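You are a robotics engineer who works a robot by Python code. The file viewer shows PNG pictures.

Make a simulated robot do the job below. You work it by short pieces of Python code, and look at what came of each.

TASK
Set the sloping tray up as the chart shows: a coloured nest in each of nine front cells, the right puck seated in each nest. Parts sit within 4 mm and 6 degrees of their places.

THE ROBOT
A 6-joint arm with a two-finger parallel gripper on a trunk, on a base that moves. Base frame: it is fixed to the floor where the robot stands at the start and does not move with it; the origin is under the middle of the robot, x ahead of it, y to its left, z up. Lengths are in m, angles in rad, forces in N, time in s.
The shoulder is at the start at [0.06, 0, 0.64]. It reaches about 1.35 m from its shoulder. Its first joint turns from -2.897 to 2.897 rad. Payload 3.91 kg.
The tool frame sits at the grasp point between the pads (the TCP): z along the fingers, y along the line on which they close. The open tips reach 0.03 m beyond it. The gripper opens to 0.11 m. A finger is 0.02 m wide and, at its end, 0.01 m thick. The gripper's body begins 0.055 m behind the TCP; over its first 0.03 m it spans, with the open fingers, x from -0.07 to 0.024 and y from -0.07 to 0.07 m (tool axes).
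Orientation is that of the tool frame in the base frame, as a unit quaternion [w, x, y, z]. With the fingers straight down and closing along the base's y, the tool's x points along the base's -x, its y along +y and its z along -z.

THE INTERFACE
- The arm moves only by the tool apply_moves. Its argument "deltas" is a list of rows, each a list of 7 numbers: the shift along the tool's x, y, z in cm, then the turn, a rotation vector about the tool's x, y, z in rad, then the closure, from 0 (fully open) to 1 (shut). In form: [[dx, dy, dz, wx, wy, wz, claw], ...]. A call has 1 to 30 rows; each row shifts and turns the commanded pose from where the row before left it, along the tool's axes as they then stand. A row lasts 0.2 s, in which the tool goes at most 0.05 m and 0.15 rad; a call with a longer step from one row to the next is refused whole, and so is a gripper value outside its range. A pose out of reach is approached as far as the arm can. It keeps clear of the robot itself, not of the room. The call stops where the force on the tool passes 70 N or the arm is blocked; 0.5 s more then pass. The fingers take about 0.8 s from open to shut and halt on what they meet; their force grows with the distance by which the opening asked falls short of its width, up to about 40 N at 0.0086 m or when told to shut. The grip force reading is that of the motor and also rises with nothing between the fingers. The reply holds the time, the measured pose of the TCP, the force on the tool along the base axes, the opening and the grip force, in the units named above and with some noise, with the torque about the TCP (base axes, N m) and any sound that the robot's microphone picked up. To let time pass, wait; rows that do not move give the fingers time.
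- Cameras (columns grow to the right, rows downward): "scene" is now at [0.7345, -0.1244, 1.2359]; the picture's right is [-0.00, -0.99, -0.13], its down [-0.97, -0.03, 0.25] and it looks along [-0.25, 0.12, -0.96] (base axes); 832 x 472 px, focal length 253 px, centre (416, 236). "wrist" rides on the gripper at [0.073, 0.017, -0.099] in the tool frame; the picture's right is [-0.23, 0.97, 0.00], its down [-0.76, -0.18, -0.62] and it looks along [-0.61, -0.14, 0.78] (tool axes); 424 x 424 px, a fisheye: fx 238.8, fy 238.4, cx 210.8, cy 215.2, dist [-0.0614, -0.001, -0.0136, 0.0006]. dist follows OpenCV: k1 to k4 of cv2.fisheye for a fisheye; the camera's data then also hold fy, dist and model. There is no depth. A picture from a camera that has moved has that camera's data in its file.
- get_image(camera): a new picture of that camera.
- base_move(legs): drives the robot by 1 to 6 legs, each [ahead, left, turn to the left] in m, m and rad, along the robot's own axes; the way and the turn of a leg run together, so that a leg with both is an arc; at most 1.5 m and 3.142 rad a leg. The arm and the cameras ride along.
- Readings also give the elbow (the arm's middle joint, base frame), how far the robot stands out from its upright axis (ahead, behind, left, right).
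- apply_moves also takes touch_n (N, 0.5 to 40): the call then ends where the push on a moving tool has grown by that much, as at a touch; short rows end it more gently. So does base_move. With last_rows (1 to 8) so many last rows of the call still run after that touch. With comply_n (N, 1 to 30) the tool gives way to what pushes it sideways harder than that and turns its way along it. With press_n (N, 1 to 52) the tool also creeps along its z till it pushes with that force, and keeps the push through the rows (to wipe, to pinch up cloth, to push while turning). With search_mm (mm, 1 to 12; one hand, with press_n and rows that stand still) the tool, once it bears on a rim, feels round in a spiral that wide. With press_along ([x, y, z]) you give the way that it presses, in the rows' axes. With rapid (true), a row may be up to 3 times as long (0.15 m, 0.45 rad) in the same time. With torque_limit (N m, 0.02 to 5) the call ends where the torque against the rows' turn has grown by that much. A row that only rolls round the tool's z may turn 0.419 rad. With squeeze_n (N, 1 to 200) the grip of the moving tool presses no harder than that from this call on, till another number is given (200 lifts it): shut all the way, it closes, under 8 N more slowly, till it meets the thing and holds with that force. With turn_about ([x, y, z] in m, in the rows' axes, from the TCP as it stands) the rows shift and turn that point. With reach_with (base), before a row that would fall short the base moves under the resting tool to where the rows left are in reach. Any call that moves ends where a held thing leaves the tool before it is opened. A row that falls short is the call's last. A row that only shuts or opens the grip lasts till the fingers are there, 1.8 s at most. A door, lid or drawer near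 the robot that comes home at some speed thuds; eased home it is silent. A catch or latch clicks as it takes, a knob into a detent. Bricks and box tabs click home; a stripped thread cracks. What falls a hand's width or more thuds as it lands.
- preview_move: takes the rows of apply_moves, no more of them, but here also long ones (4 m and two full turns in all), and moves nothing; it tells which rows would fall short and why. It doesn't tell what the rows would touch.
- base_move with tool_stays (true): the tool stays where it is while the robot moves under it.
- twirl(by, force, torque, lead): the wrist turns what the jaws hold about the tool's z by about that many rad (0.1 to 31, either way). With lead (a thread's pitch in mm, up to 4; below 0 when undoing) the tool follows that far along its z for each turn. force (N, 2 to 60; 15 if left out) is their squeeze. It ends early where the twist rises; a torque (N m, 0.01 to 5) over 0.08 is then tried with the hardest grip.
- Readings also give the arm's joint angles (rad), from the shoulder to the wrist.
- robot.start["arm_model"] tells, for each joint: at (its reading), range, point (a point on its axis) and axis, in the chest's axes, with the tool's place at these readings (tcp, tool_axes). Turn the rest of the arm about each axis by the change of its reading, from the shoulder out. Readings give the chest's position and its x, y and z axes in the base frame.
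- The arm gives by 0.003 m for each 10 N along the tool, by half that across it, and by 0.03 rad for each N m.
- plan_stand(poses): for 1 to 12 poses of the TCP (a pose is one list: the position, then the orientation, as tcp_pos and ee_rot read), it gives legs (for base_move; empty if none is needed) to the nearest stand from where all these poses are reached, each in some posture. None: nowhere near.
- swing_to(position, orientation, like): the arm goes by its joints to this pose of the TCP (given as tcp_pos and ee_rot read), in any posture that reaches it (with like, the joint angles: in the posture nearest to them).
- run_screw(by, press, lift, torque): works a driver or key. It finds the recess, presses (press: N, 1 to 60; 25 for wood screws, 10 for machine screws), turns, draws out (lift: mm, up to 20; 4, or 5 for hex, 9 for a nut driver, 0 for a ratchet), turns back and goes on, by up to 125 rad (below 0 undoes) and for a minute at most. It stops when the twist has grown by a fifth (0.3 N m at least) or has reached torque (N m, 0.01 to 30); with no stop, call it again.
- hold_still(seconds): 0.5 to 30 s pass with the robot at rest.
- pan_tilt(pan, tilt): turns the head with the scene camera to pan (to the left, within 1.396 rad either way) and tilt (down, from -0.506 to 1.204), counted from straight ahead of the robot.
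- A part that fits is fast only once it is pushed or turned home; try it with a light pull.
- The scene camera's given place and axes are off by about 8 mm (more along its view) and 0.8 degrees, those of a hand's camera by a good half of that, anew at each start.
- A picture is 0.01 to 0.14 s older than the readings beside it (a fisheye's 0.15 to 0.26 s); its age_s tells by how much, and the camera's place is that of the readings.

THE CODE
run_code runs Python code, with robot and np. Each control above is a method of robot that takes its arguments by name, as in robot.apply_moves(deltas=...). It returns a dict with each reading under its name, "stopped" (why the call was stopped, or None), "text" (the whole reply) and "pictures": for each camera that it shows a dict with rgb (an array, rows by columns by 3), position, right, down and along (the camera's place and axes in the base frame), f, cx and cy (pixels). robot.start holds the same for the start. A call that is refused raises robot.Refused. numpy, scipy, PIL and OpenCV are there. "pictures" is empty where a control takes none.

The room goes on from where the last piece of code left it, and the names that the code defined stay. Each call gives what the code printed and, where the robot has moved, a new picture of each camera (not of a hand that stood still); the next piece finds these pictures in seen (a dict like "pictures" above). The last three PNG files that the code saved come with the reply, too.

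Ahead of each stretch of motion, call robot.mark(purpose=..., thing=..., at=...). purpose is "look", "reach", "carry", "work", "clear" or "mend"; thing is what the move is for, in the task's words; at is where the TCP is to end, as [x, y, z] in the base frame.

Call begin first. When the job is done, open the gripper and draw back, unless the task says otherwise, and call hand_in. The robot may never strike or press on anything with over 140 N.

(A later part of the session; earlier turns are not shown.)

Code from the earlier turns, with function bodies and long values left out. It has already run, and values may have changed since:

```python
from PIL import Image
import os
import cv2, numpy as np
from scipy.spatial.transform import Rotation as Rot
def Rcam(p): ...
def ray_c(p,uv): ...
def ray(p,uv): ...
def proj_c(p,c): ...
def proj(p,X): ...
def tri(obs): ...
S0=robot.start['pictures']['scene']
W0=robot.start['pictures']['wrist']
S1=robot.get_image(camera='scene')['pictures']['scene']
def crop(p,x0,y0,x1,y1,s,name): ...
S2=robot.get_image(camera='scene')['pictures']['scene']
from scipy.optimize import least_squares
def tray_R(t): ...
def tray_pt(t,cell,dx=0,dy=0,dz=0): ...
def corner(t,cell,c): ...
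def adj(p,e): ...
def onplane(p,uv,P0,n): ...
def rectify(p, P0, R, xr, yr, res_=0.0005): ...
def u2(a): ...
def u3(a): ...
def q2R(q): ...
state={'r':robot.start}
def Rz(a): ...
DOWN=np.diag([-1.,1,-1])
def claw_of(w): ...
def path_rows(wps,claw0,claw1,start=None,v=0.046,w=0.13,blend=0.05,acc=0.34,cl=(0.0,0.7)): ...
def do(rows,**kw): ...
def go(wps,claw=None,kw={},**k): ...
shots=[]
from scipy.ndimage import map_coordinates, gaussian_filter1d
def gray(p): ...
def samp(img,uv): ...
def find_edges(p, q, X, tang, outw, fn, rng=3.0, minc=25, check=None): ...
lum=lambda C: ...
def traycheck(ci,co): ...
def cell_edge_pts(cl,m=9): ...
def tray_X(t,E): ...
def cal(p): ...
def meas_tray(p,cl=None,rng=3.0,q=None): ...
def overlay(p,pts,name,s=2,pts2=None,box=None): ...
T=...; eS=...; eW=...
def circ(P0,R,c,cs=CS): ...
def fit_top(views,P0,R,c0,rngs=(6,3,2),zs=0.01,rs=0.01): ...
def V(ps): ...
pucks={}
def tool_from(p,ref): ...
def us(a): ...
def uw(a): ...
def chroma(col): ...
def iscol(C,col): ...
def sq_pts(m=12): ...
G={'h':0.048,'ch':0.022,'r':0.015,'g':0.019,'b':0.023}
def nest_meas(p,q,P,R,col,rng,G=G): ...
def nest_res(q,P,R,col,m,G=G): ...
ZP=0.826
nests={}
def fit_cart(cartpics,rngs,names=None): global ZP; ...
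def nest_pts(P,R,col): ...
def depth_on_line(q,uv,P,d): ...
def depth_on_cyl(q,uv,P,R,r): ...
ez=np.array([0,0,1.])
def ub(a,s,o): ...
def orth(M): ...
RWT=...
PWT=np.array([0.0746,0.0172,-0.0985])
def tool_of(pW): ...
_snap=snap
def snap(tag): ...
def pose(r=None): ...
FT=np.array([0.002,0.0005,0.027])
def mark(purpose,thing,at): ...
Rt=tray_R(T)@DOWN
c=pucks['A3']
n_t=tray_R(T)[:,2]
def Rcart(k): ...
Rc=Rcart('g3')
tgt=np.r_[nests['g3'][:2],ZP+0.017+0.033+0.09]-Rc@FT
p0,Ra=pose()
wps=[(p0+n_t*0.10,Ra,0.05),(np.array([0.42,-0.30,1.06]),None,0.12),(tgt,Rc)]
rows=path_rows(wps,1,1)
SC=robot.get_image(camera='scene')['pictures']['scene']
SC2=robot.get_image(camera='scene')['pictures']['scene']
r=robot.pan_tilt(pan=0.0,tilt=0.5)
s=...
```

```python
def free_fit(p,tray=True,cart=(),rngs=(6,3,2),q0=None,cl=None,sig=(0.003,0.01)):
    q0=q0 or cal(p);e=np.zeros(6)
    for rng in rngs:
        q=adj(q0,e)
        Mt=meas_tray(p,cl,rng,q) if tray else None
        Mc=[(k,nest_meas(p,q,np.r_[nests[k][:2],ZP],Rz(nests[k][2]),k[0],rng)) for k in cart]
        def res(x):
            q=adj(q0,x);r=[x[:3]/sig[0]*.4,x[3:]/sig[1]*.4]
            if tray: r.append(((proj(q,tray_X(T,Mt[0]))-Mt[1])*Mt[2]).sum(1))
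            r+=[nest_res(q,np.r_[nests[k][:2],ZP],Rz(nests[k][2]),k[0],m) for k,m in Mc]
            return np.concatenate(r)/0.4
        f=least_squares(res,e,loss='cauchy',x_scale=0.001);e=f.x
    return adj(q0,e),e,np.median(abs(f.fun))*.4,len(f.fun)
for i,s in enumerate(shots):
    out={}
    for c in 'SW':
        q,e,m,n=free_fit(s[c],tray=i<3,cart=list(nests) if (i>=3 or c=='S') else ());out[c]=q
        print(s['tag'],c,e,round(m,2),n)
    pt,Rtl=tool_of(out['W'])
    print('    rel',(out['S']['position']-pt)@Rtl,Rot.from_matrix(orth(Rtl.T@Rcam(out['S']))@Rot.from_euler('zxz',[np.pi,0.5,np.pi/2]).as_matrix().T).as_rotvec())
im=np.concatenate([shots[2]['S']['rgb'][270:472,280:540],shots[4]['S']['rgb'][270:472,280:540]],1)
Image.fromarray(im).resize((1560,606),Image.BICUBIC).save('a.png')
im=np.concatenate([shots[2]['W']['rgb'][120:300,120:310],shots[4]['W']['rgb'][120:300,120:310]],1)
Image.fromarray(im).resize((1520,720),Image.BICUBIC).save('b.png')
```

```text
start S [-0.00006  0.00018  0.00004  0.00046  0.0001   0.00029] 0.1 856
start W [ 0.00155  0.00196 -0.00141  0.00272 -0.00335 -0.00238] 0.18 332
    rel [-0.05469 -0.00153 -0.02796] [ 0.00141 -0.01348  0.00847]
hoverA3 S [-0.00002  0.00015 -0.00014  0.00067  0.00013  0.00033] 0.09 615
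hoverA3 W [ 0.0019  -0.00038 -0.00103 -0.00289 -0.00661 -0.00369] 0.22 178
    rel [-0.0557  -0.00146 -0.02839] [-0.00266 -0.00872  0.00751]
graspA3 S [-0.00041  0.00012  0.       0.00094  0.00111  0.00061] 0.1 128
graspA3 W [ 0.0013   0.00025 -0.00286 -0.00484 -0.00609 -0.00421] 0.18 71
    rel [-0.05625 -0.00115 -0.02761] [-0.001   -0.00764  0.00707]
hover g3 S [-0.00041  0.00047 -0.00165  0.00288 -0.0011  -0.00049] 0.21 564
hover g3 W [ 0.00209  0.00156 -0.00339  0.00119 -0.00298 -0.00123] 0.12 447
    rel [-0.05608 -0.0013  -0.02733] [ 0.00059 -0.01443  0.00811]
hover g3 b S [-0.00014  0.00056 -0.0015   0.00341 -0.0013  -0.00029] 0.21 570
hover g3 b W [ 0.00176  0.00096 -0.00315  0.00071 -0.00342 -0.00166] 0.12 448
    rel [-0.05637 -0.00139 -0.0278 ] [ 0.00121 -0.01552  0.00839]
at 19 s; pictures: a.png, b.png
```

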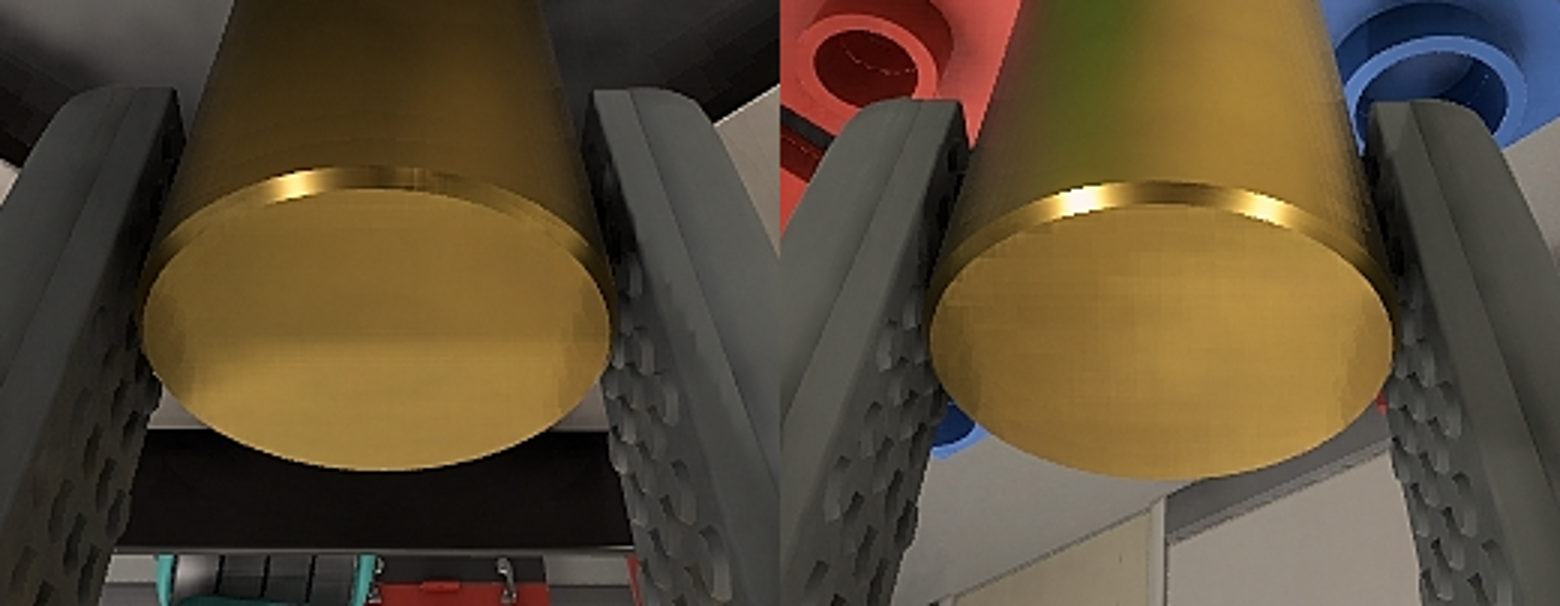

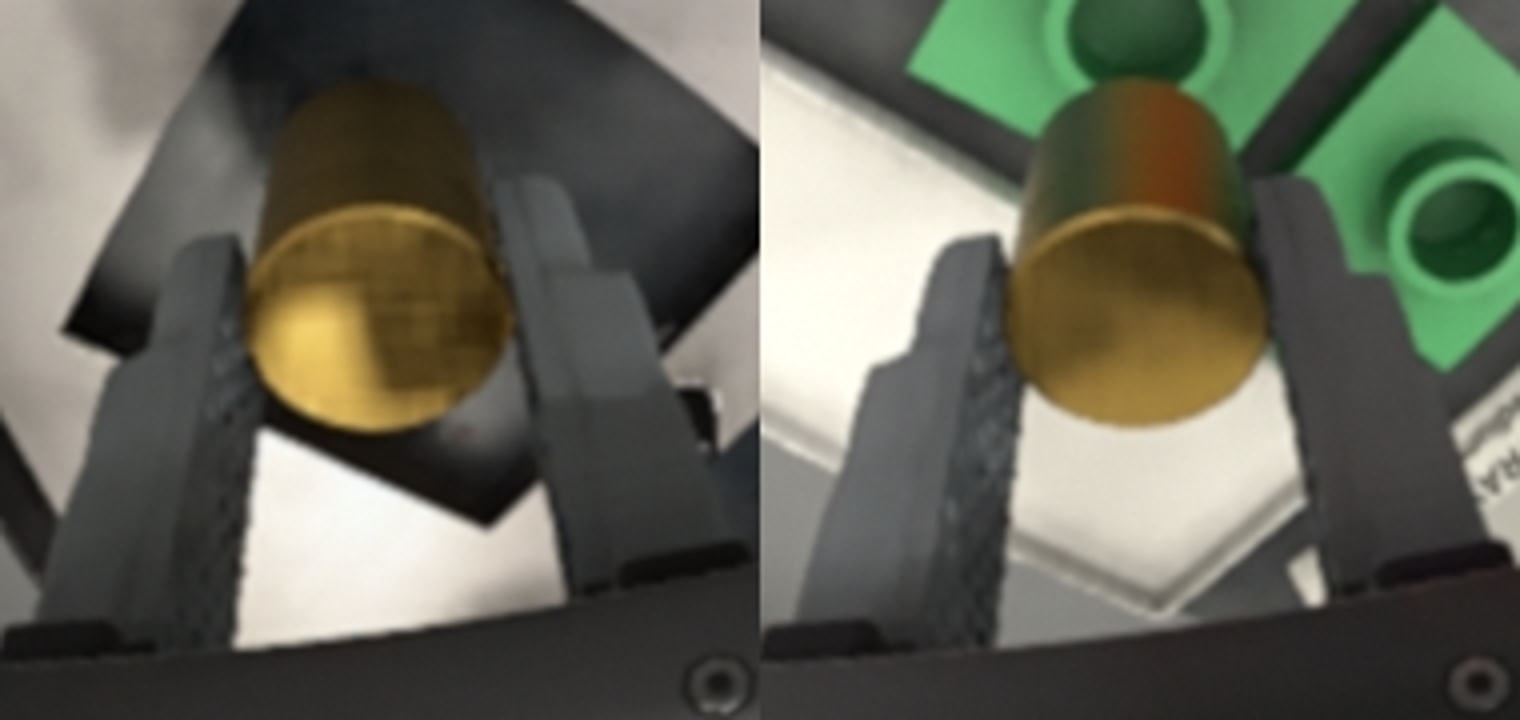

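```python
import time
from scipy.sparse import lil_matrix
BIAS={'S':0.0,'W':0.0}
def global_ba(items,rng=2.5,names=None):
    # items: (pic, use tray, list of nests)
    global T,eS,eW,ZP
    names=list(nests)
    M=[]
    for p,tr,ns in items:
        q,e,_,_=free_fit(p,tr,ns,rngs=(4,2.5))
        M.append((p,meas_tray(p,None,2,q) if tr else None,[(k,nest_meas(p,q,np.r_[nests[k][:2],ZP],Rz(nests[k][2]),k[0],2)) for k in ns]))
    n0=9+12+6+2+3*len(names)
    def one(x,i):
        p,Mt,Mc=M[i];w='model' in p;e=x[n0+6*i:n0+6*i+6]
        q=adj(adj(p,x[15:21] if w else x[9:15]),e);b=x[28] if w else x[27];r=[]
        g=dict(h=x[22],ch=x[23],r=x[24],g=x[25],b=x[26]);N=dict(zip(names,x[29:n0].reshape(-1,3)))
        if Mt is not None: r.append(((proj(q,tray_X(x[:9],Mt[0]))-Mt[1])*Mt[2]).sum(1)-b)
        for k,m in Mc:
            r.append(nest_res(q,np.r_[N[k][:2],x[21]],Rz(N[k][2]),k[0],m,g)-b)
        return np.r_[np.concatenate(r)/0.4]
    def res(x):
        r=np.concatenate([one(x,i) for i in range(len(M))])
        r=np.sign(r)*np.sqrt(np.log1p(r*r))*0.5
        pr=[x[9:12]/0.005,x[12:15]/0.008,x[15:18]/0.003,x[18:21]/0.005,x[27:29]/0.3]
        for i in range(len(M)):
            e=x[n0+6*i:n0+6*i+6];pr+=[e[:3]/0.0004,e[3:]/0.001]
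        return np.concatenate([r]+pr)
    x0=np.r_[T,eS,eW,ZP,G['h'],G['ch'],G['r'],G['g'],G['b'],BIAS['S'],BIAS['W'],np.concatenate([nests[k] for k in names]),np.zeros(6*len(M))]
    xs=np.full(len(x0),0.001);xs[27:29]=0.1
    f=least_squares(res,x0,x_scale=xs,max_nfev=12);x=f.x
    sd=np.sqrt(np.diag(np.linalg.pinv(f.jac.T@f.jac)))
    T=x[:9].copy();eS=x[9:15].copy();eW=x[15:21].copy();ZP=x[21];G.update(h=x[22],ch=x[23],r=x[24],g=x[25],b=x[26]);BIAS.update(S=x[27],W=x[28]);nests.update(dict(zip(names,x[29:n0].reshape(-1,3))))
    print('T',T,'\neS',eS,sd[9:15],'\neW',eW,sd[15:21],'\n',ZP,G,BIAS)
    for i in range(len(M)): print(i,'W' if 'model' in M[i][0] else 'S',x[n0+6*i:n0+6*i+6]*1000,np.median(abs(one(x,i)))*.4)
al=list(nests)
items=[(S0,True,al),(S1,False,al),(S2,True,[]),(W0,True,['g1','b1']),(shots[0]['S'],True,al),(shots[1]['S'],True,al),(shots[1]['W'],True,[]),(shots[2]['S'],True,['g1']),(shots[2]['W'],True,[]),(shots[3]['S'],False,al),(shots[3]['W'],False,al),(SC2,False,['g2'])]
t0=time.time();global_ba(items);print(time.time()-t0)
```

```text
T [ 0.60311 -0.07767  0.90636  0.00024 -0.12119 -0.00002  0.09102  0.0911   0.07115] 
eS [ 0.00054  0.00025  0.0062   0.00839  0.00235 -0.00437] [0.00065 0.00104 0.00038 0.00054 0.00053 0.00074] 
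eW [-0.00034 -0.0027   0.00119  0.00095  0.00556 -0.00866] [0.00057 0.00068 0.00093 0.00146 0.00118 0.00092] 
 0.8181762762600937 {'h': np.float64(0.049008398284516495), 'ch': np.float64(0.017002155807957952), 'r': np.float64(0.014966121098502623), 'g': np.float64(0.01909202763250777), 'b': np.float64(0.02302383638904547)} {'S': np.float64(0.057603078729979405), 'W': np.float64(0.17929509655925996)}
0 S [ 0.10596  0.22444  0.01218  0.31103 -0.52708 -0.03016] 0.08530195484464906
1 S [ 0.10311  0.07875 -0.05295 -0.39362  0.87293  0.21187] 0.097052561500445
2 S [-0.14044  0.00369  0.02588 -0.39272  0.29887  0.13974] 0.08027755096117797
3 W [ 0.29091  0.17369 -0.13196 -0.14095  0.83792  0.20177] 0.14704253737039327
4 S [ 0.17008  0.10853  0.08334  0.08502 -0.41155  0.04909] 0.08248802439165022
5 S [-0.0834  -0.00411 -0.0043   0.07304 -0.29866  0.04142] 0.0807563814688355
6 W [-0.13673 -0.16654  0.60805 -0.02641 -0.83175 -0.54442] 0.16442898442415937
7 S [-0.33262 -0.07667  0.18035 -0.10619 -0.15164 -0.05104] 0.09064257325450283
8 W [-0.34365  0.21765 -0.2213  -0.32497 -0.14297 -0.23333] 0.22821540603467674
9 S [-0.06294 -0.18984 -0.16673  0.466   -0.00375 -0.10192] 0.13306717306497354
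10 W [ 0.18387 -0.27285 -0.23374  0.53017  0.35899  0.2297 ] 0.16195154701810666
11 S [ 0.24309 -0.14327 -0.03844  0.08841  0.25657 -0.32712] 0.13622705311437677
27.63845181465149
at 19 s; pictures: none, as the robot has not moved
```

```python
from scipy.spatial import ConvexHull
PL=0.05;CH=0.001
TH2=np.linspace(0,2*np.pi,120,endpoint=False)
def cyl_sil(q,P,R,r,zmin=-PL):
    # silhouette points of a chamfered cylinder (top centre P, axis R[:,2]) in its own frame, with tangents and outward dirs
    o=(q['position']-P)@R;out=[]
    cs=np.stack([np.cos(TH2),np.sin(TH2),0*TH2],1);tg=np.cross([0,0,1],cs)
    def vis(nz,nr,X): return ((o-X)*(cs*nr+[0,0,nz])).sum(1)>0
    for rr,z,n1,n2 in((r-CH,0,(1,0),(1,1)),(r,-CH,(1,1),(0,1)),(r,-PL+CH,(0,1),(-1,1)),(r-CH,-PL,(-1,1),(-1,0))):
        if z<zmin: continue
        X=cs*rr+[0,0,z];m=vis(*n1,X)!=vis(*n2,X)
        ow=cs*(n1[1]+n2[1])+[0,0,n1[0]+n2[0]];ow/=np.linalg.norm(ow,axis=1)[:,None]
        out.append(np.c_[X,tg,ow][m])
    d=np.hypot(*o[:2])
    if d>r*1.05:
        for sg in(-1,1):
            a=np.arctan2(o[1],o[0])+sg*np.arccos(r/d);u=np.array([np.cos(a),np.sin(a),0])
            out.append(np.array([[*(u*r+[0,0,z]),0,0,1,*u] for z in np.linspace(-0.003,max(zmin,-PL)+0.003,22)]))
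    return np.concatenate(out)
def grad_edges(p,q,X,tang,outw,rng,ming=5):
    uv=proj(q,X);t=proj(q,X+tang*1e-4)-uv;t/=np.linalg.norm(t,axis=1)[:,None]
    n=np.stack([-t[:,1],t[:,0]],1);o=proj(q,X+outw*1e-4)-uv;n*=np.sign((n*o).sum(1))[:,None]
    s=np.arange(-rng-3,rng+3.01,0.25)
    Gd=uv[:,None,None,:]+s[None,:,None,None]*n[:,None,None,:]+np.array([-1,0,1.])[None,None,:,None]*t[:,None,None,:]
    C=samp(gray(p),Gd).mean(2);D=np.linalg.norm(gaussian_filter1d(C,2.5,axis=1,order=1)*4,axis=-1)
    D[:,np.abs(s)>rng]=-1e9
    k=D.argmax(1);i=np.arange(len(k));a,b,c=D[i,np.clip(k-1,0,len(s)-1)],D[i,k],D[i,np.clip(k+1,0,len(s)-1)];ok=(a>-1e8)&(c>-1e8)&(b>ming)
    off=s[k]+0.25*np.where(ok,0.5*(a-c)/np.minimum(a-2*b+c,-1e-9),0)
    h,w=p['rgb'].shape[:2];cz=(X-q['position'])@q['along']/np.linalg.norm(X-q['position'],axis=1)
    ok&=(uv[:,0]>6)&(uv[:,0]<w-7)&(uv[:,1]>6)&(uv[:,1]<h-7)&(cz>0.3)
    if 'model' in p: ok&=(np.hypot(uv[:,0]-p['cx'],uv[:,1]-p['cy'])<215)&(uv[:,1]<255)
    return uv+off[:,None]*n,n,ok
def fit_cyl(views,P,R,r,rngs=(6,4,2.5,2),sp=(0.005,0.005,0.005),sa=0.02,zmin=-PL):
    x=np.zeros(5)
    def PR(x): return P+R@x[:3],R@Rot.from_rotvec([x[3],x[4],0]).as_matrix()
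    for rng in rngs:
        M=[];P1,R1=PR(x)
        for p,q in views:
            E=cyl_sil(q,P1,R1,r,zmin);uv,n,ok=grad_edges(p,q,P1+E[:,:3]@R1.T,E[:,3:6]@R1.T,E[:,6:]@R1.T,rng);M.append((q,E[ok,:3],uv[ok],n[ok]))
        def res(x):
            P1,R1=PR(x)
            return np.concatenate([((proj(q,P1+E@R1.T)-uv)*n).sum(1)/(0.4 if rng<3 else 1.0) for q,E,uv,n in M]+[x[:3]/np.array(sp),x[3:]/sa])
        f=least_squares(res,x,loss='cauchy',x_scale=0.001);x=f.x
    return (*PR(x),np.median(abs(f.fun))*.4,[len(m[1]) for m in M])
def cyl_pts(q,P,R,r): return P+cyl_sil(q,P,R,r)[:,:3]@R.T
def calS(s): return cal(s['S'])
def inhand(s,P,R): return (P-s['p'])@s['R'],R[:,2]@s['R']
for s in(shots[2],shots[4]):
    P=s['p']+s['R']@(FT+[0,0,-0.017]);R=s['R']@DOWN
    for vs in('S','W','SW'):
        P1,R1,m,n=fit_cyl(V([s[c] for c in vs]),P,R,0.018);print(s['tag'],vs,*inhand(s,P1,R1),'bottom',inhand(s,P1-R1[:,2]*PL,R1)[0],round(m,2),n)
overlay(s['S'],proj(cal(s['S']),cyl_pts(cal(s['S']),P1,R1,0.018)),'a.png',4,box=(280,130,540,450))
overlay(s['W'],proj(cal(s['W']),cyl_pts(cal(s['W']),P1,R1,0.018)),'b.png',6,box=(140,90,290,250))
print(nests['g3'],ZP)
```

```text
graspA3 S [0.00083 0.00123 0.00792] [-0.00214 -0.00164 -1.     ] bottom [0.00094 0.00131 0.05792] 0.16 [143]
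graspA3 W [0.00641 0.0036  0.00488] [ 0.04845  0.02214 -0.99858] bottom [0.00399 0.00249 0.05481] 0.27 [137]
graspA3 SW [0.00027 0.00119 0.01053] [-0.0454  -0.01428 -0.99887] bottom [0.00254 0.0019  0.06047] 0.4 [89, 133]
hover g3 b S [0.00207 0.00169 0.00934] [-0.0106  -0.00147 -0.99994] bottom [0.0026  0.00176 0.05934] 0.27 [154]
hover g3 b W [0.00696 0.00327 0.00499] [ 0.06002  0.01641 -0.99806] bottom [0.00396 0.00245 0.05489] 0.22 [152]
hover g3 b SW [0.00203 0.00167 0.00937] [-0.01331 -0.00418 -0.9999 ] bottom [0.00269 0.00188 0.05937] 0.31 [150, 142]
[ 0.31695 -0.68414  0.05286] 0.8181762762600937
at 19 s; pictures: a.png, b.png
```

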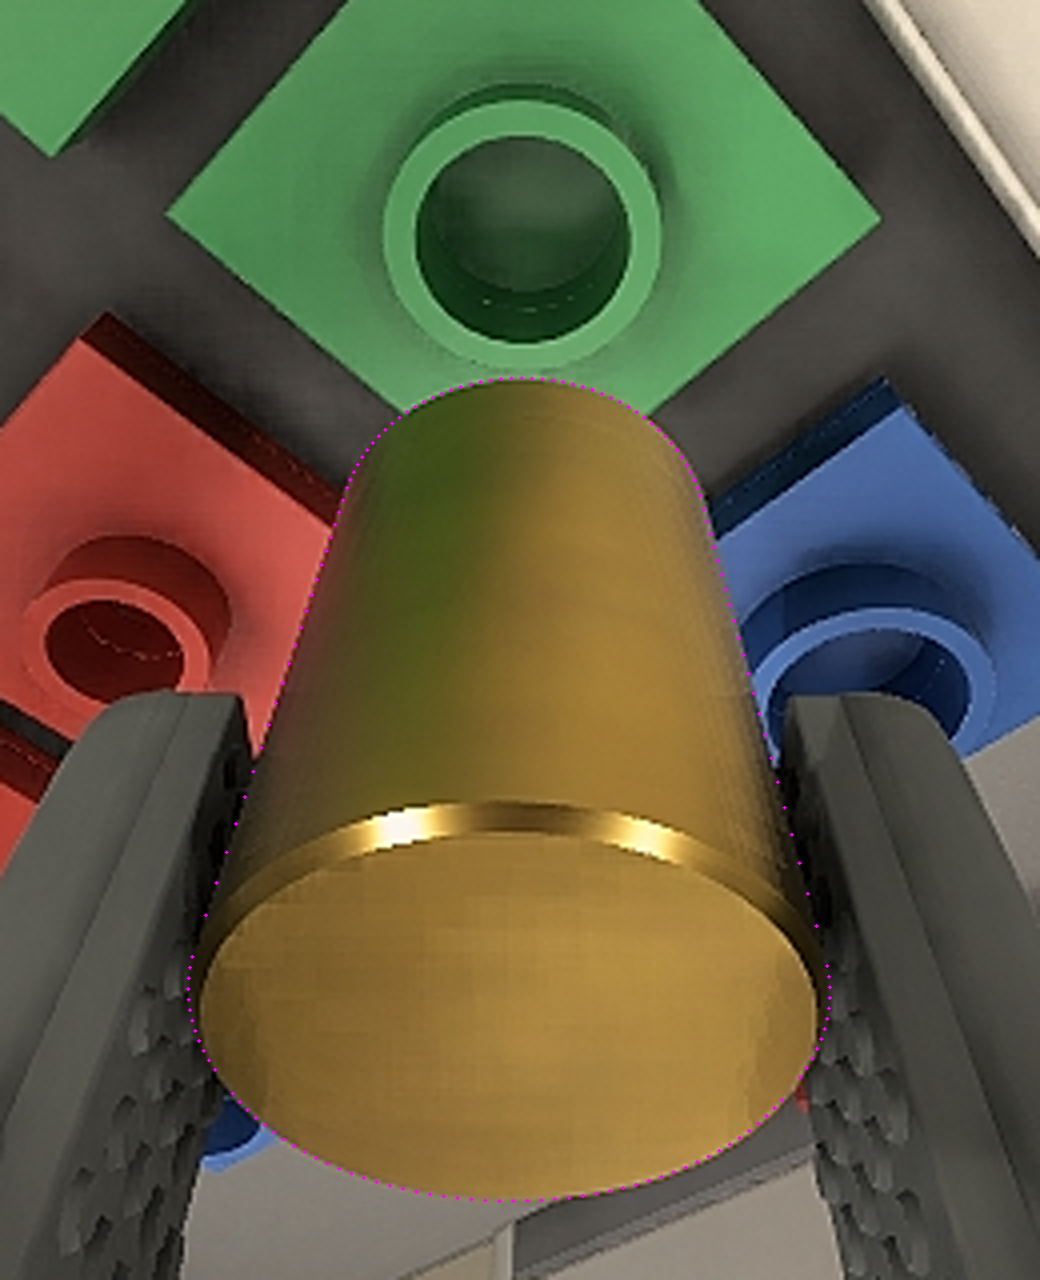

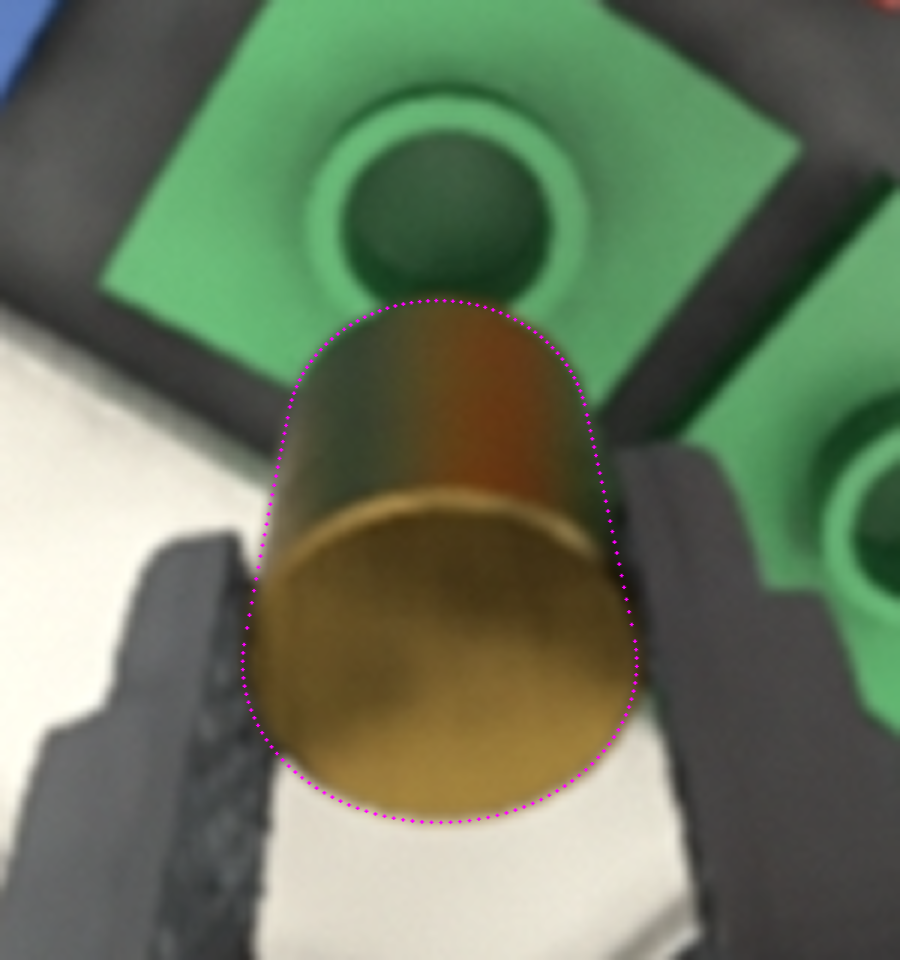

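```python
for s in (shots[3],shots[4]):
  for r_ in(0.0178,0.018,0.0182,0.0184,0.0186):
    row=[]
    for PL in(0.049,0.05,0.051,0.052):
        P=s['p']+s['R']@np.array([0.002,0.0017,0.0094]);R=s['R']@DOWN
        P1,R1,m,n=fit_cyl(V([s['S'],s['W']]),P,R,r_,zmin=-PL)
        row.append(f"{m:.2f} {np.round(inhand(s,P1-R1[:,2]*PL,R1)[0]*1000,1)} {inhand(s,P1,R1)[1][0]:.3f}")
    print(r_,row)
PL=0.05
```

```text
0.0178 ['0.32 [ 1.7  1.6 58.1] 0.012', '0.40 [ 2.4  1.5 59.3] -0.008', '0.38 [ 3.   2.1 60.3] -0.029', '0.46 [ 2.8  1.9 61.3] -0.022']
0.018 ['0.23 [ 2.1  1.7 58.3] 0.003', '0.31 [ 2.6  1.8 59.4] -0.012', '0.39 [ 2.9  1.8 60.4] -0.019', '0.29 [ 2.3  1.8 61.4] -0.002']
0.0182 ['0.25 [ 2.5  1.8 58.6] 0.001', '0.30 [ 2.9  1.8 59.6] -0.011', '0.36 [ 2.7  1.8 60.6] -0.005', '0.33 [ 2.2  1.7 61.5] 0.007']
0.0184 ['0.31 [ 2.9  1.8 58.8] -0.013', '0.44 [ 3.3  1.7 59.8] -0.028', '0.44 [ 4.   1.6 60.9] -0.048', '0.48 [ 4.5  1.6 61.9] -0.066']
0.0186 ['0.37 [ 3.3  1.7 58.9] -0.025', '0.38 [ 3.9  1.8 60. ] -0.046', '0.42 [ 4.4  1.8 61. ] -0.060', '0.50 [ 5.   1.7 62.1] -0.077']
0.0178 ['0.35 [ 1.7  1.6 58. ] 0.013', '0.38 [ 2.4  1.5 59.2] -0.008', '0.38 [ 3.   2.2 60.3] -0.029', '0.47 [ 2.8  2.  61.2] -0.023']
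0.018 ['0.22 [ 2.2  1.7 58.3] 0.002', '0.31 [ 2.7  1.9 59.4] -0.013', '0.39 [ 2.9  1.9 60.4] -0.018', '0.32 [ 2.3  1.8 61.3] -0.003']
0.0182 ['0.23 [ 2.5  1.8 58.5] 0.003', '0.29 [ 2.9  1.8 59.6] -0.011', '0.31 [ 2.7  1.8 60.5] -0.006', '0.27 [ 2.3  1.8 61.5] 0.006']
0.0184 ['0.30 [ 2.9  1.8 58.7] -0.013', '0.41 [ 3.4  1.8 59.7] -0.028', '0.50 [ 3.9  1.7 60.8] -0.044', '0.55 [ 4.5  1.7 61.8] -0.063']
0.0186 ['0.37 [ 3.3  1.7 58.9] -0.024', '0.38 [ 3.9  1.8 59.9] -0.045', '0.44 [ 4.5  1.7 61. ] -0.061', '0.57 [ 5.   1.8 62. ] -0.076']
at 19 s; pictures: none, as the robot has not moved
```

```python
PL=0.049
def rot_between(a,b):
    v=np.cross(a,b);s_=np.linalg.norm(v)
    return np.eye(3) if s_<1e-9 else Rot.from_rotvec(v/s_*np.arctan2(s_,a@b)).as_matrix()
def fit_nest(views,P,R,col,rngs=(6,3,2),sp=(0.005,0.005,0.005),sa=(0.02,0.02,0.05),bore=True):
    x=np.zeros(6)
    def PR(x): return P+R@x[:3],R@Rot.from_rotvec(x[3:]).as_matrix()
    for rng in rngs:
        P1,R1=PR(x);M=[(q,nest_meas(p,q,P1,R1,col,rng),BIAS['W' if 'model' in p else 'S']) for p,q in views]
        def res(x):
            P1,R1=PR(x)
            return np.concatenate([(nest_res(q,P1,R1,col,m)-b)/(0.4 if rng<3.5 else 1.0) for q,m,b in M]+[x[:3]/np.array(sp),x[3:]/np.array(sa)])
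        f=least_squares(res,x,loss='cauchy',x_scale=0.001);x=f.x
    return (*PR(x),np.median(abs(f.fun))*.4,[(len(m[0][0]),len(m[1][0])) for q,m,b in M])
def VS(s): return V([s['S'],s['W']])
s=shots[-1]
Pp,Rp,m,n=fit_cyl(VS(s),s['p']+s['R']@np.array([0.002,0.0017,0.0094]),s['R']@DOWN,0.018)
Pn,Rn,m2,n2=fit_nest(VS(s),np.r_[nests['g3'][:2],ZP],Rz(nests['g3'][2]),'g',sa=(0.003,0.003,0.05));print(Pn,Rot.from_matrix(Rn).as_rotvec(),m2,n2)
held=dict(P=(Pp-s['p'])@s['R'],R=s['R'].T@Rp,r=0.018)
Rg=rot_between(Rp[:,2],ez)@s['R']
bot=held['P']-held['R'][:,2]*0.05
tgt=Pn+ez*(0.017+0.005)-Rg@bot
mark('carry','36 mm brass puck into the green nest',tgt-ez*0.032)
r=go([(tgt,Rg)],v=0.03)
s=snap('above g3');print(s['p']-tgt,Rot.from_matrix(Rg.T@s['R']).as_rotvec())
def measure_puck_nest(s,Pn,Rn,col,show=True):
    out={}
    for vs in('S','W','SW'):
        vw=V([s[c] for c in vs])
        Pp,Rp,m,n=fit_cyl(vw,s['p']+s['R']@held['P'],s['R']@held['R'],held['r'],rngs=(4,2.5,2),sp=(0.002,0.002,0.001),sa=0.01,zmin=-PL)
        P1,R1,m2,n2=fit_nest(vw,Pn,Rn,col,rngs=(4,2.5,2),sp=(0.002,0.002,0.001),sa=(0.003,0.003,0.02))
        b=Pp-Rp[:,2]*0.05
        print(vs,'bottom rel bore (tool axes, mm)',np.round((b-P1-R1[:,2]*0.017)@s['R']*1000,2),'tilt',np.round(np.cross(Rp[:,2],R1[:,2])@s['R'],4),round(m,2),n,round(m2,2),n2)
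    if show:
        for c,nm,sc,box in(('S','a.png',3,(180,30,660,450)),('W','b.png',5,(110,60,330,250))):
            q=cal(s[c]);overlay(s[c],proj(q,cyl_pts(q,Pp,Rp,held['r'])),nm,sc,proj(q,nest_pts(P1,R1,col)),box)
    return Pp,Rp,P1,R1
Pp,Rp,Pn,Rn=measure_puck_nest(s,Pn,Rn,'g')
```

```text
[ 0.31723 -0.68419  0.81944] [-0.00275 -0.00649  0.05192] 0.16545896597726567 [(40, 48), (39, 39)]
t 20.5 pos [0.3199, -0.6849, 0.901] q [0.0, 0.357, 0.934, 0.001] F [0.0, 0.6, -4.2] Tq [0.02, 0.0, -0.01] w 0.0362 gf 40.0 stop None rows 6
[ 0.00145 -0.00008 -0.00012] [-0.00089 -0.00099  0.00094]
S bottom rel bore (tool axes, mm) [-1.69  1.94 -6.78] tilt [-0.001   0.0012 -0.    ] 0.13 [153] 0.08 [(37, 18)]
W bottom rel bore (tool axes, mm) [ 3.97  1.76 -5.47] tilt [ 0.0065 -0.1505 -0.0001] 0.35 [113] 0.11 [(33, 22)]
SW bottom rel bore (tool axes, mm) [-1.2   1.83 -6.1 ] tilt [-0.0064 -0.0041 -0.    ] 0.32 [153, 141] 0.45 [(36, 17), (33, 22)]
at 20 s; pictures: scene, wrist, a.png, b.png
```

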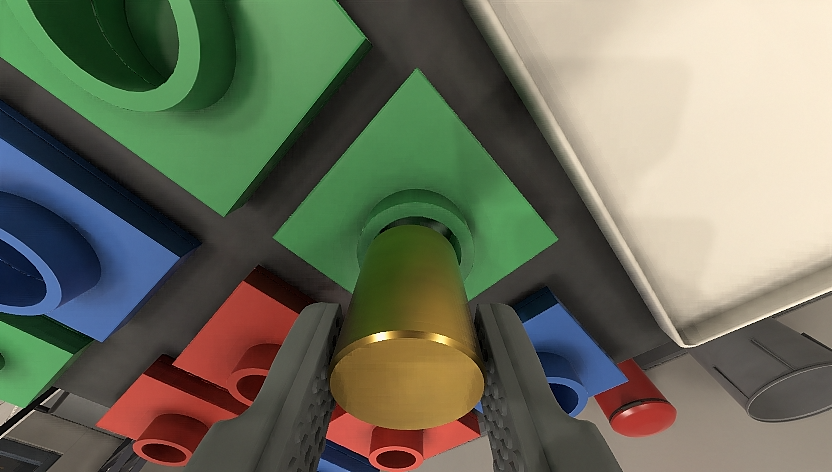

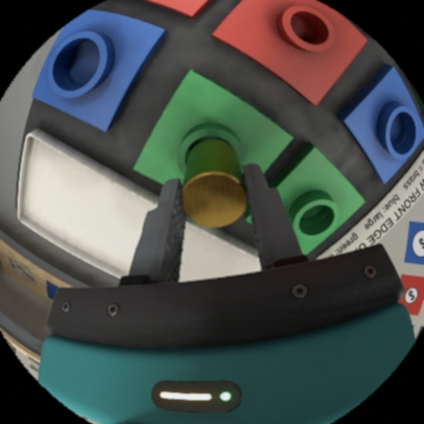

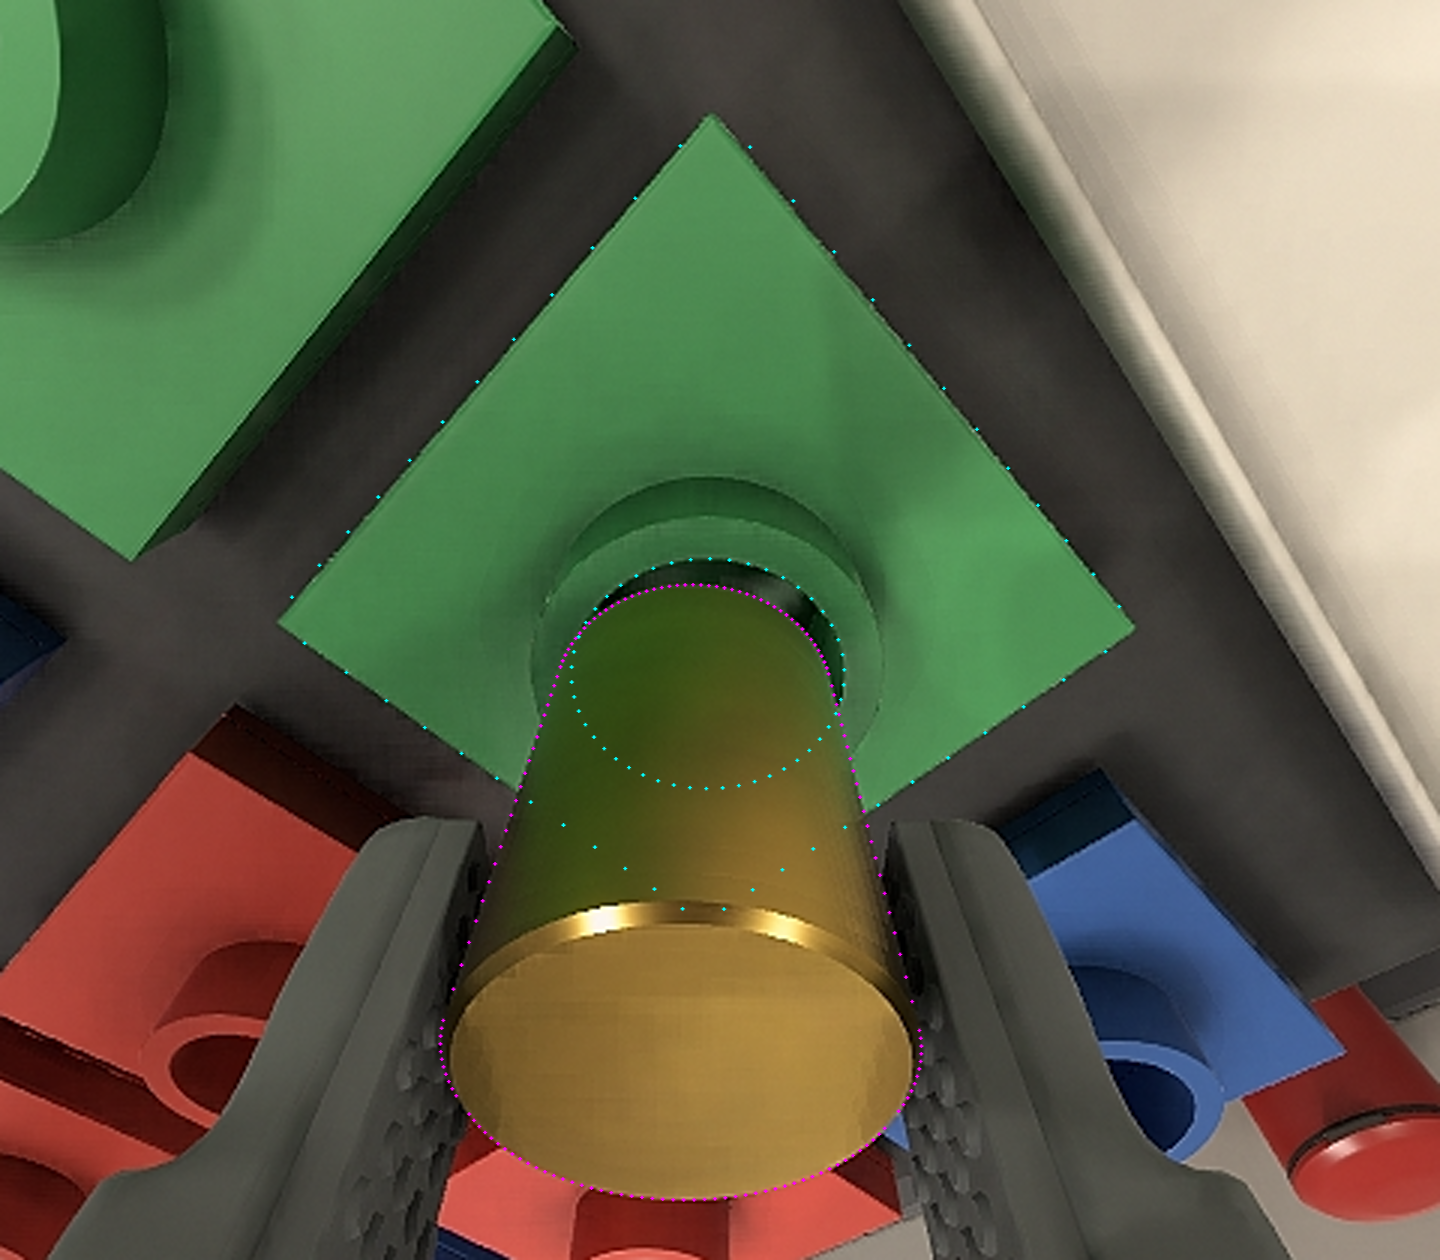

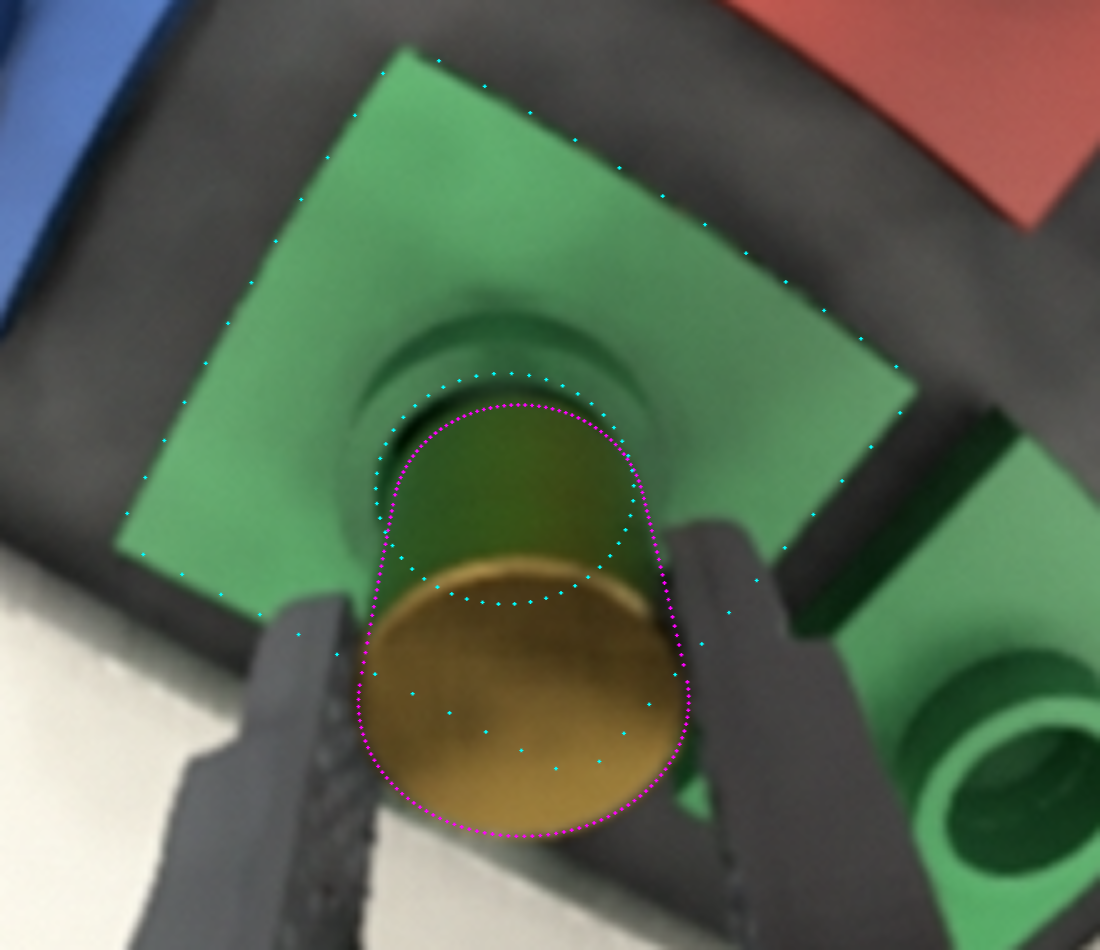

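```python
def rebase(q,Pa,Ra,Pb,Rb):
    # camera q saw the object at (Pa,Ra); move the camera so that the object is at (Pb,Rb)
    D=Rb@Ra.T;o=dict(q);o['position']=Pb+D@(q['position']-Pa)
    for k in('right','down','along'):o[k]=D@q[k]
    return o
def measure_puck_nest(s,Pn,Rn,col,show=True):
    vS=V([s['S']]);vW=V([s['W']])
    P1,R1,m2,n2=fit_nest(vS,Pn,Rn,col,rngs=(6,3,2),sp=(0.003,0.003,0.002),sa=(0.003,0.003,0.02))
    P2,R2,m3,n3=fit_nest(vW,P1,R1,col,rngs=(4,2.5,2),sp=(0.002,0.002,0.001),sa=(0.002,0.002,0.003))
    vW=[(s['W'],rebase(vW[0][1],P2,R2,P1,R1))]
    print('nest',P1,round(m2,2),n2,'W diff',np.round((P2-P1)@s['R']*1000,2),round(m3,2),n3)
    out=[]
    for nm,vw in(('S',vS),('SW',vS+vW)):
        Pp,Rp,m,n=fit_cyl(vw,s['p']+s['R']@held['P'],s['R']@held['R'],held['r'],rngs=(5,2.5,2),sp=(0.002,0.002,0.001),sa=0.005,zmin=-PL)
        b=Pp-Rp[:,2]*0.05;d=(b-P1-R1[:,2]*0.017)@s['R'];out.append(d)
        print(nm,'bottom rel bore (tool axes, mm)',np.round(d*1000,2),'tilt',np.round(np.cross(Rp[:,2],R1[:,2])@s['R'],4),round(m,2),n,'top in hand',np.round((Pp-s['p'])@s['R']*1000,1))
    if show:
        ims=[]
        for (p,q),sc,box in((vS[0],2,(230,50,610,450)),(vW[0],4,(120,55,320,255))):
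            overlay(p,proj(q,cyl_pts(q,Pp,Rp,held['r'])),'tmp.png',sc,proj(q,nest_pts(P1,R1,col)),box);ims.append(np.array(Image.open('tmp.png')))
        os.remove('tmp.png');Image.fromarray(np.concatenate(ims,1)).save('a.png')
    return np.mean(out,0),P1,R1
d,Pn,Rn=measure_puck_nest(s,Pn,Rn,'g',False)
def insert_rows(d,depth,rot=(0,0,0),claw=1.0,over=0.0015):
    # d: offset of the part from the mouth, in tool axes (z<0 above)
    gap=-d[2];rows=[[-d[0]*100,-d[1]*100,min(0.002,gap/3)*100,*rot,claw]];z=min(0.002,gap/3)
    tot=gap+depth+over
    while z<tot-1e-6:
        st=0.003 if z<gap+0.002 else (0.005 if z<tot-0.009 else 0.002)
        st=min(st,tot-z);rows.append([0,0,st*100,0,0,0,claw]);z+=st
    return [[float(v) for v in r_] for r_ in rows]
z0=s['p'].copy()
rows=insert_rows(d,0.027)
mark('work','seat the 36 mm brass puck in the green nest',s['p']+s['R']@(-d+[0,0,0.027]))
r=do(rows,touch_n=8)
s=snap('in g3');print('moved',(s['p']-z0)@s['R']*1000,'wanted',(-d+[0,0,0.027])*1000)
```

```text
nest [ 0.31669 -0.68393  0.81808] 0.08 [(37, 18)] W diff [-1.09 -0.28 -1.15] 0.12 [(33, 22)]
S bottom rel bore (tool axes, mm) [-1.69  1.94 -6.78] tilt [-0.001   0.0012 -0.    ] 0.13 [153] top in hand [2.4 2.5 8.7]
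SW bottom rel bore (tool axes, mm) [-1.69  1.97 -6.79] tilt [-0.      0.0006 -0.    ] 0.19 [155, 77] top in hand [2.3 2.5 8.7]
t 22.8 pos [0.3163, -0.6861, 0.8668] q [-0.001, 0.357, 0.934, 0.0] F [-0.5, 0.5, -0.7] Tq [0.08, 0.12, -0.02] w 0.0362 gf 39.8 stop None rows 11
moved [ 2.72536 -2.40912 33.94833] wanted [ 1.68875 -1.95503 33.78298]
at 23 s; pictures: scene, wrist
```

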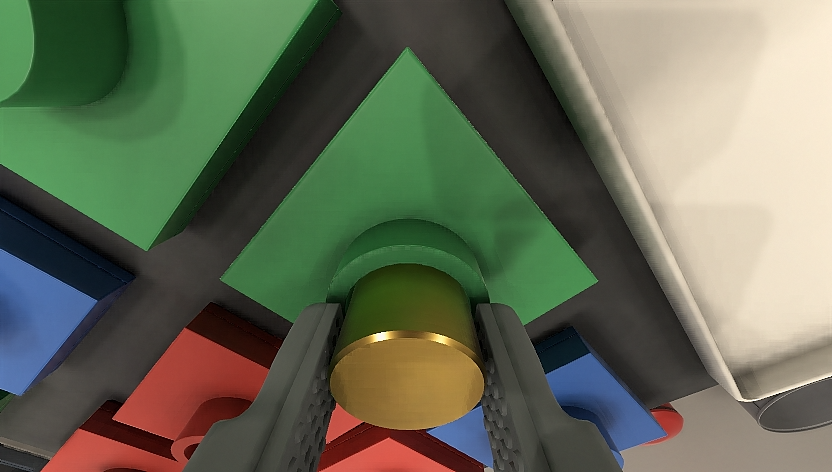

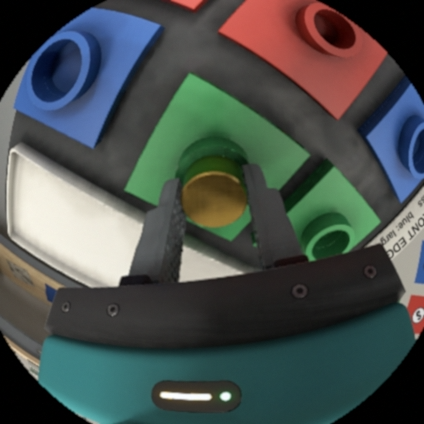

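```python
s1=shots[1];cS,cW=cal(s1['S']),cal(s1['W'])
print(np.mean([(tri([(cS,us(a)),(cW,uw(b))])[0]-s1['p'])@s1['R'] for a,b in(((405,87),(946,292)),((447,232),(933,156)),((1137,91),(433,392)),((1102,237),(385,267)))],0))
FT=np.array([0.002,0.0017,0.0265])
log=[]
_do=do
def do(rows,**kw):
    p0,R0=pose();r=_do(rows,**kw);log.append(dict(p0=p0,R0=R0,rows=rows,r={k:v for k,v in r.items() if k!='pictures'}));return r
OD={'r':0.040,'g':0.048,'b':0.056}
def nest_grasp_pose(k):
    Rc=Rcart(k);return np.r_[nests[k][:2],ZP+0.003]-Rc@FT,Rc
def release_rows(w): return [[0.]*6+[claw_of(w)]]
k='b3';tgt,Rc=nest_grasp_pose(k);p0,Ra=pose()
mark('clear','36 mm brass puck in the green nest',p0+ez*0.05)
do(release_rows(0.052))
mark('reach','blue nest',tgt)
r=go([(p0+ez*0.06,Ra,0.025),(tgt+ez*0.075,Rc,0.03),(tgt,Rc)],claw=claw_of(OD[k[0]]+0.02),v=0.035)
s=snap('at '+k);print(s['p']-tgt,Rot.from_matrix(Rc.T@s['R']).as_rotvec())
Pn,Rn,m,n=fit_nest(V([s['S']]),np.r_[nests[k][:2],ZP],Rz(nests[k][2]),k[0],sa=(0.003,0.003,0.05));print('nest in tool',(Pn-s['p'])@s['R']*1000,m,n)
```

```text
[0.00236 0.00215 0.02788]
t 23.8 pos [0.3167, -0.6866, 0.8665] q [-0.001, 0.357, 0.934, 0.001] F [-0.1, -0.4, -0.5] Tq [0.0, 0.01, 0.0] w 0.0522 gf 0.1 stop None rows 1
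  > mean force: [-0.08, -0.4, -0.77]
t 26.2 pos [0.1828, -0.6709, 0.8489] q [0.002, 0.368, 0.93, 0.001] F [0.9, -1.2, 1.6] Tq [-0.08, 0.06, 0.07] w 0.0759 gf 0.4 stop None rows 10
[-0.00177  0.00056 -0.00022] [-0.00058 -0.0022   0.00273]
nest in tool [ 1.2424   2.4118  29.25111] 0.19380210840870823 [(23, 48)]
at 26 s; pictures: scene, wrist
```

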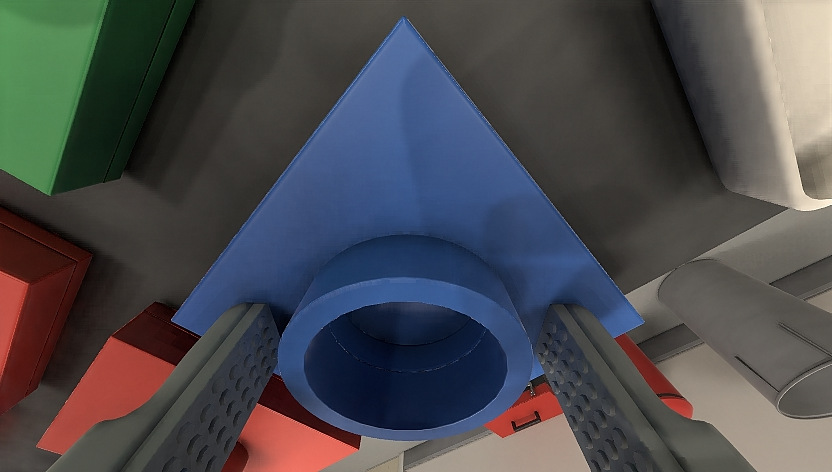

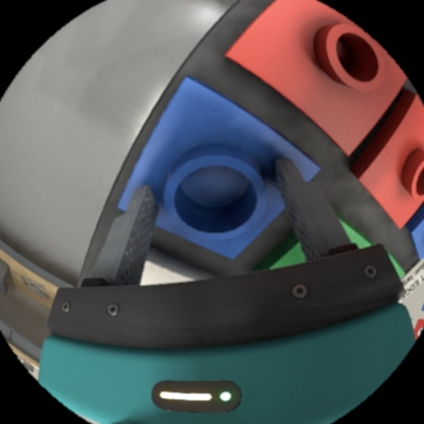

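```python
FT=np.array([0.002,0.002,0.028])
r=do([[0.]*6+[1.0]])
s=snap('grip '+k)
def nest_inhand(s,P,R,col,show=None):
    Pn,Rn,m,n=fit_nest(V([s['S']]),P,R,col,rngs=(8,4,2.5,2),sa=(0.01,0.01,0.05))
    Pw,Rw,mw,nw=fit_nest(V([s['W']]),Pn,Rn,col,rngs=(4,2.5,2),sp=(0.002,0.002,0.002),sa=(0.01,0.01,0.02))
    for nm,(a,b,c,d) in(('S',(Pn,Rn,m,n)),('W',(Pw,Rw,mw,nw))):
        print(nm,'nest in tool',np.round((a-s['p'])@s['R']*1000,2),'tilt',np.round(b[:,2]@s['R'],4)[:2],'yaw',round(float(np.degrees(np.arctan2(*(b[:,0]@s['R'])[1::-1]))),2),round(c,2),d)
    if show: overlay(s['S'],proj(cal(s['S']),nest_pts(Pn,Rn,col)),show,2)
    return Pn,Rn
Pn,Rn=nest_inhand(s,Pn,Rn,k[0],'a.png')
```

```text
t 27.2 pos [0.1832, -0.6709, 0.8481] q [0.0, 0.368, 0.93, 0.001] F [-0.2, 1.0, 3.7] Tq [-0.06, -0.07, -0.05] w 0.0569 gf 40.3 stop None rows 1
  > mean force: [-0.39, -0.39, 3.24]
S nest in tool [ 1.42  0.91 29.54] tilt [-0.0059  0.0005] yaw 135.43 0.11 [(25, 42)]
W nest in tool [ 0.4   2.18 29.12] tilt [0.0028 0.0045] yaw 135.4 0.09 [(37, 43)]
at 27 s; pictures: scene, wrist, a.png
```

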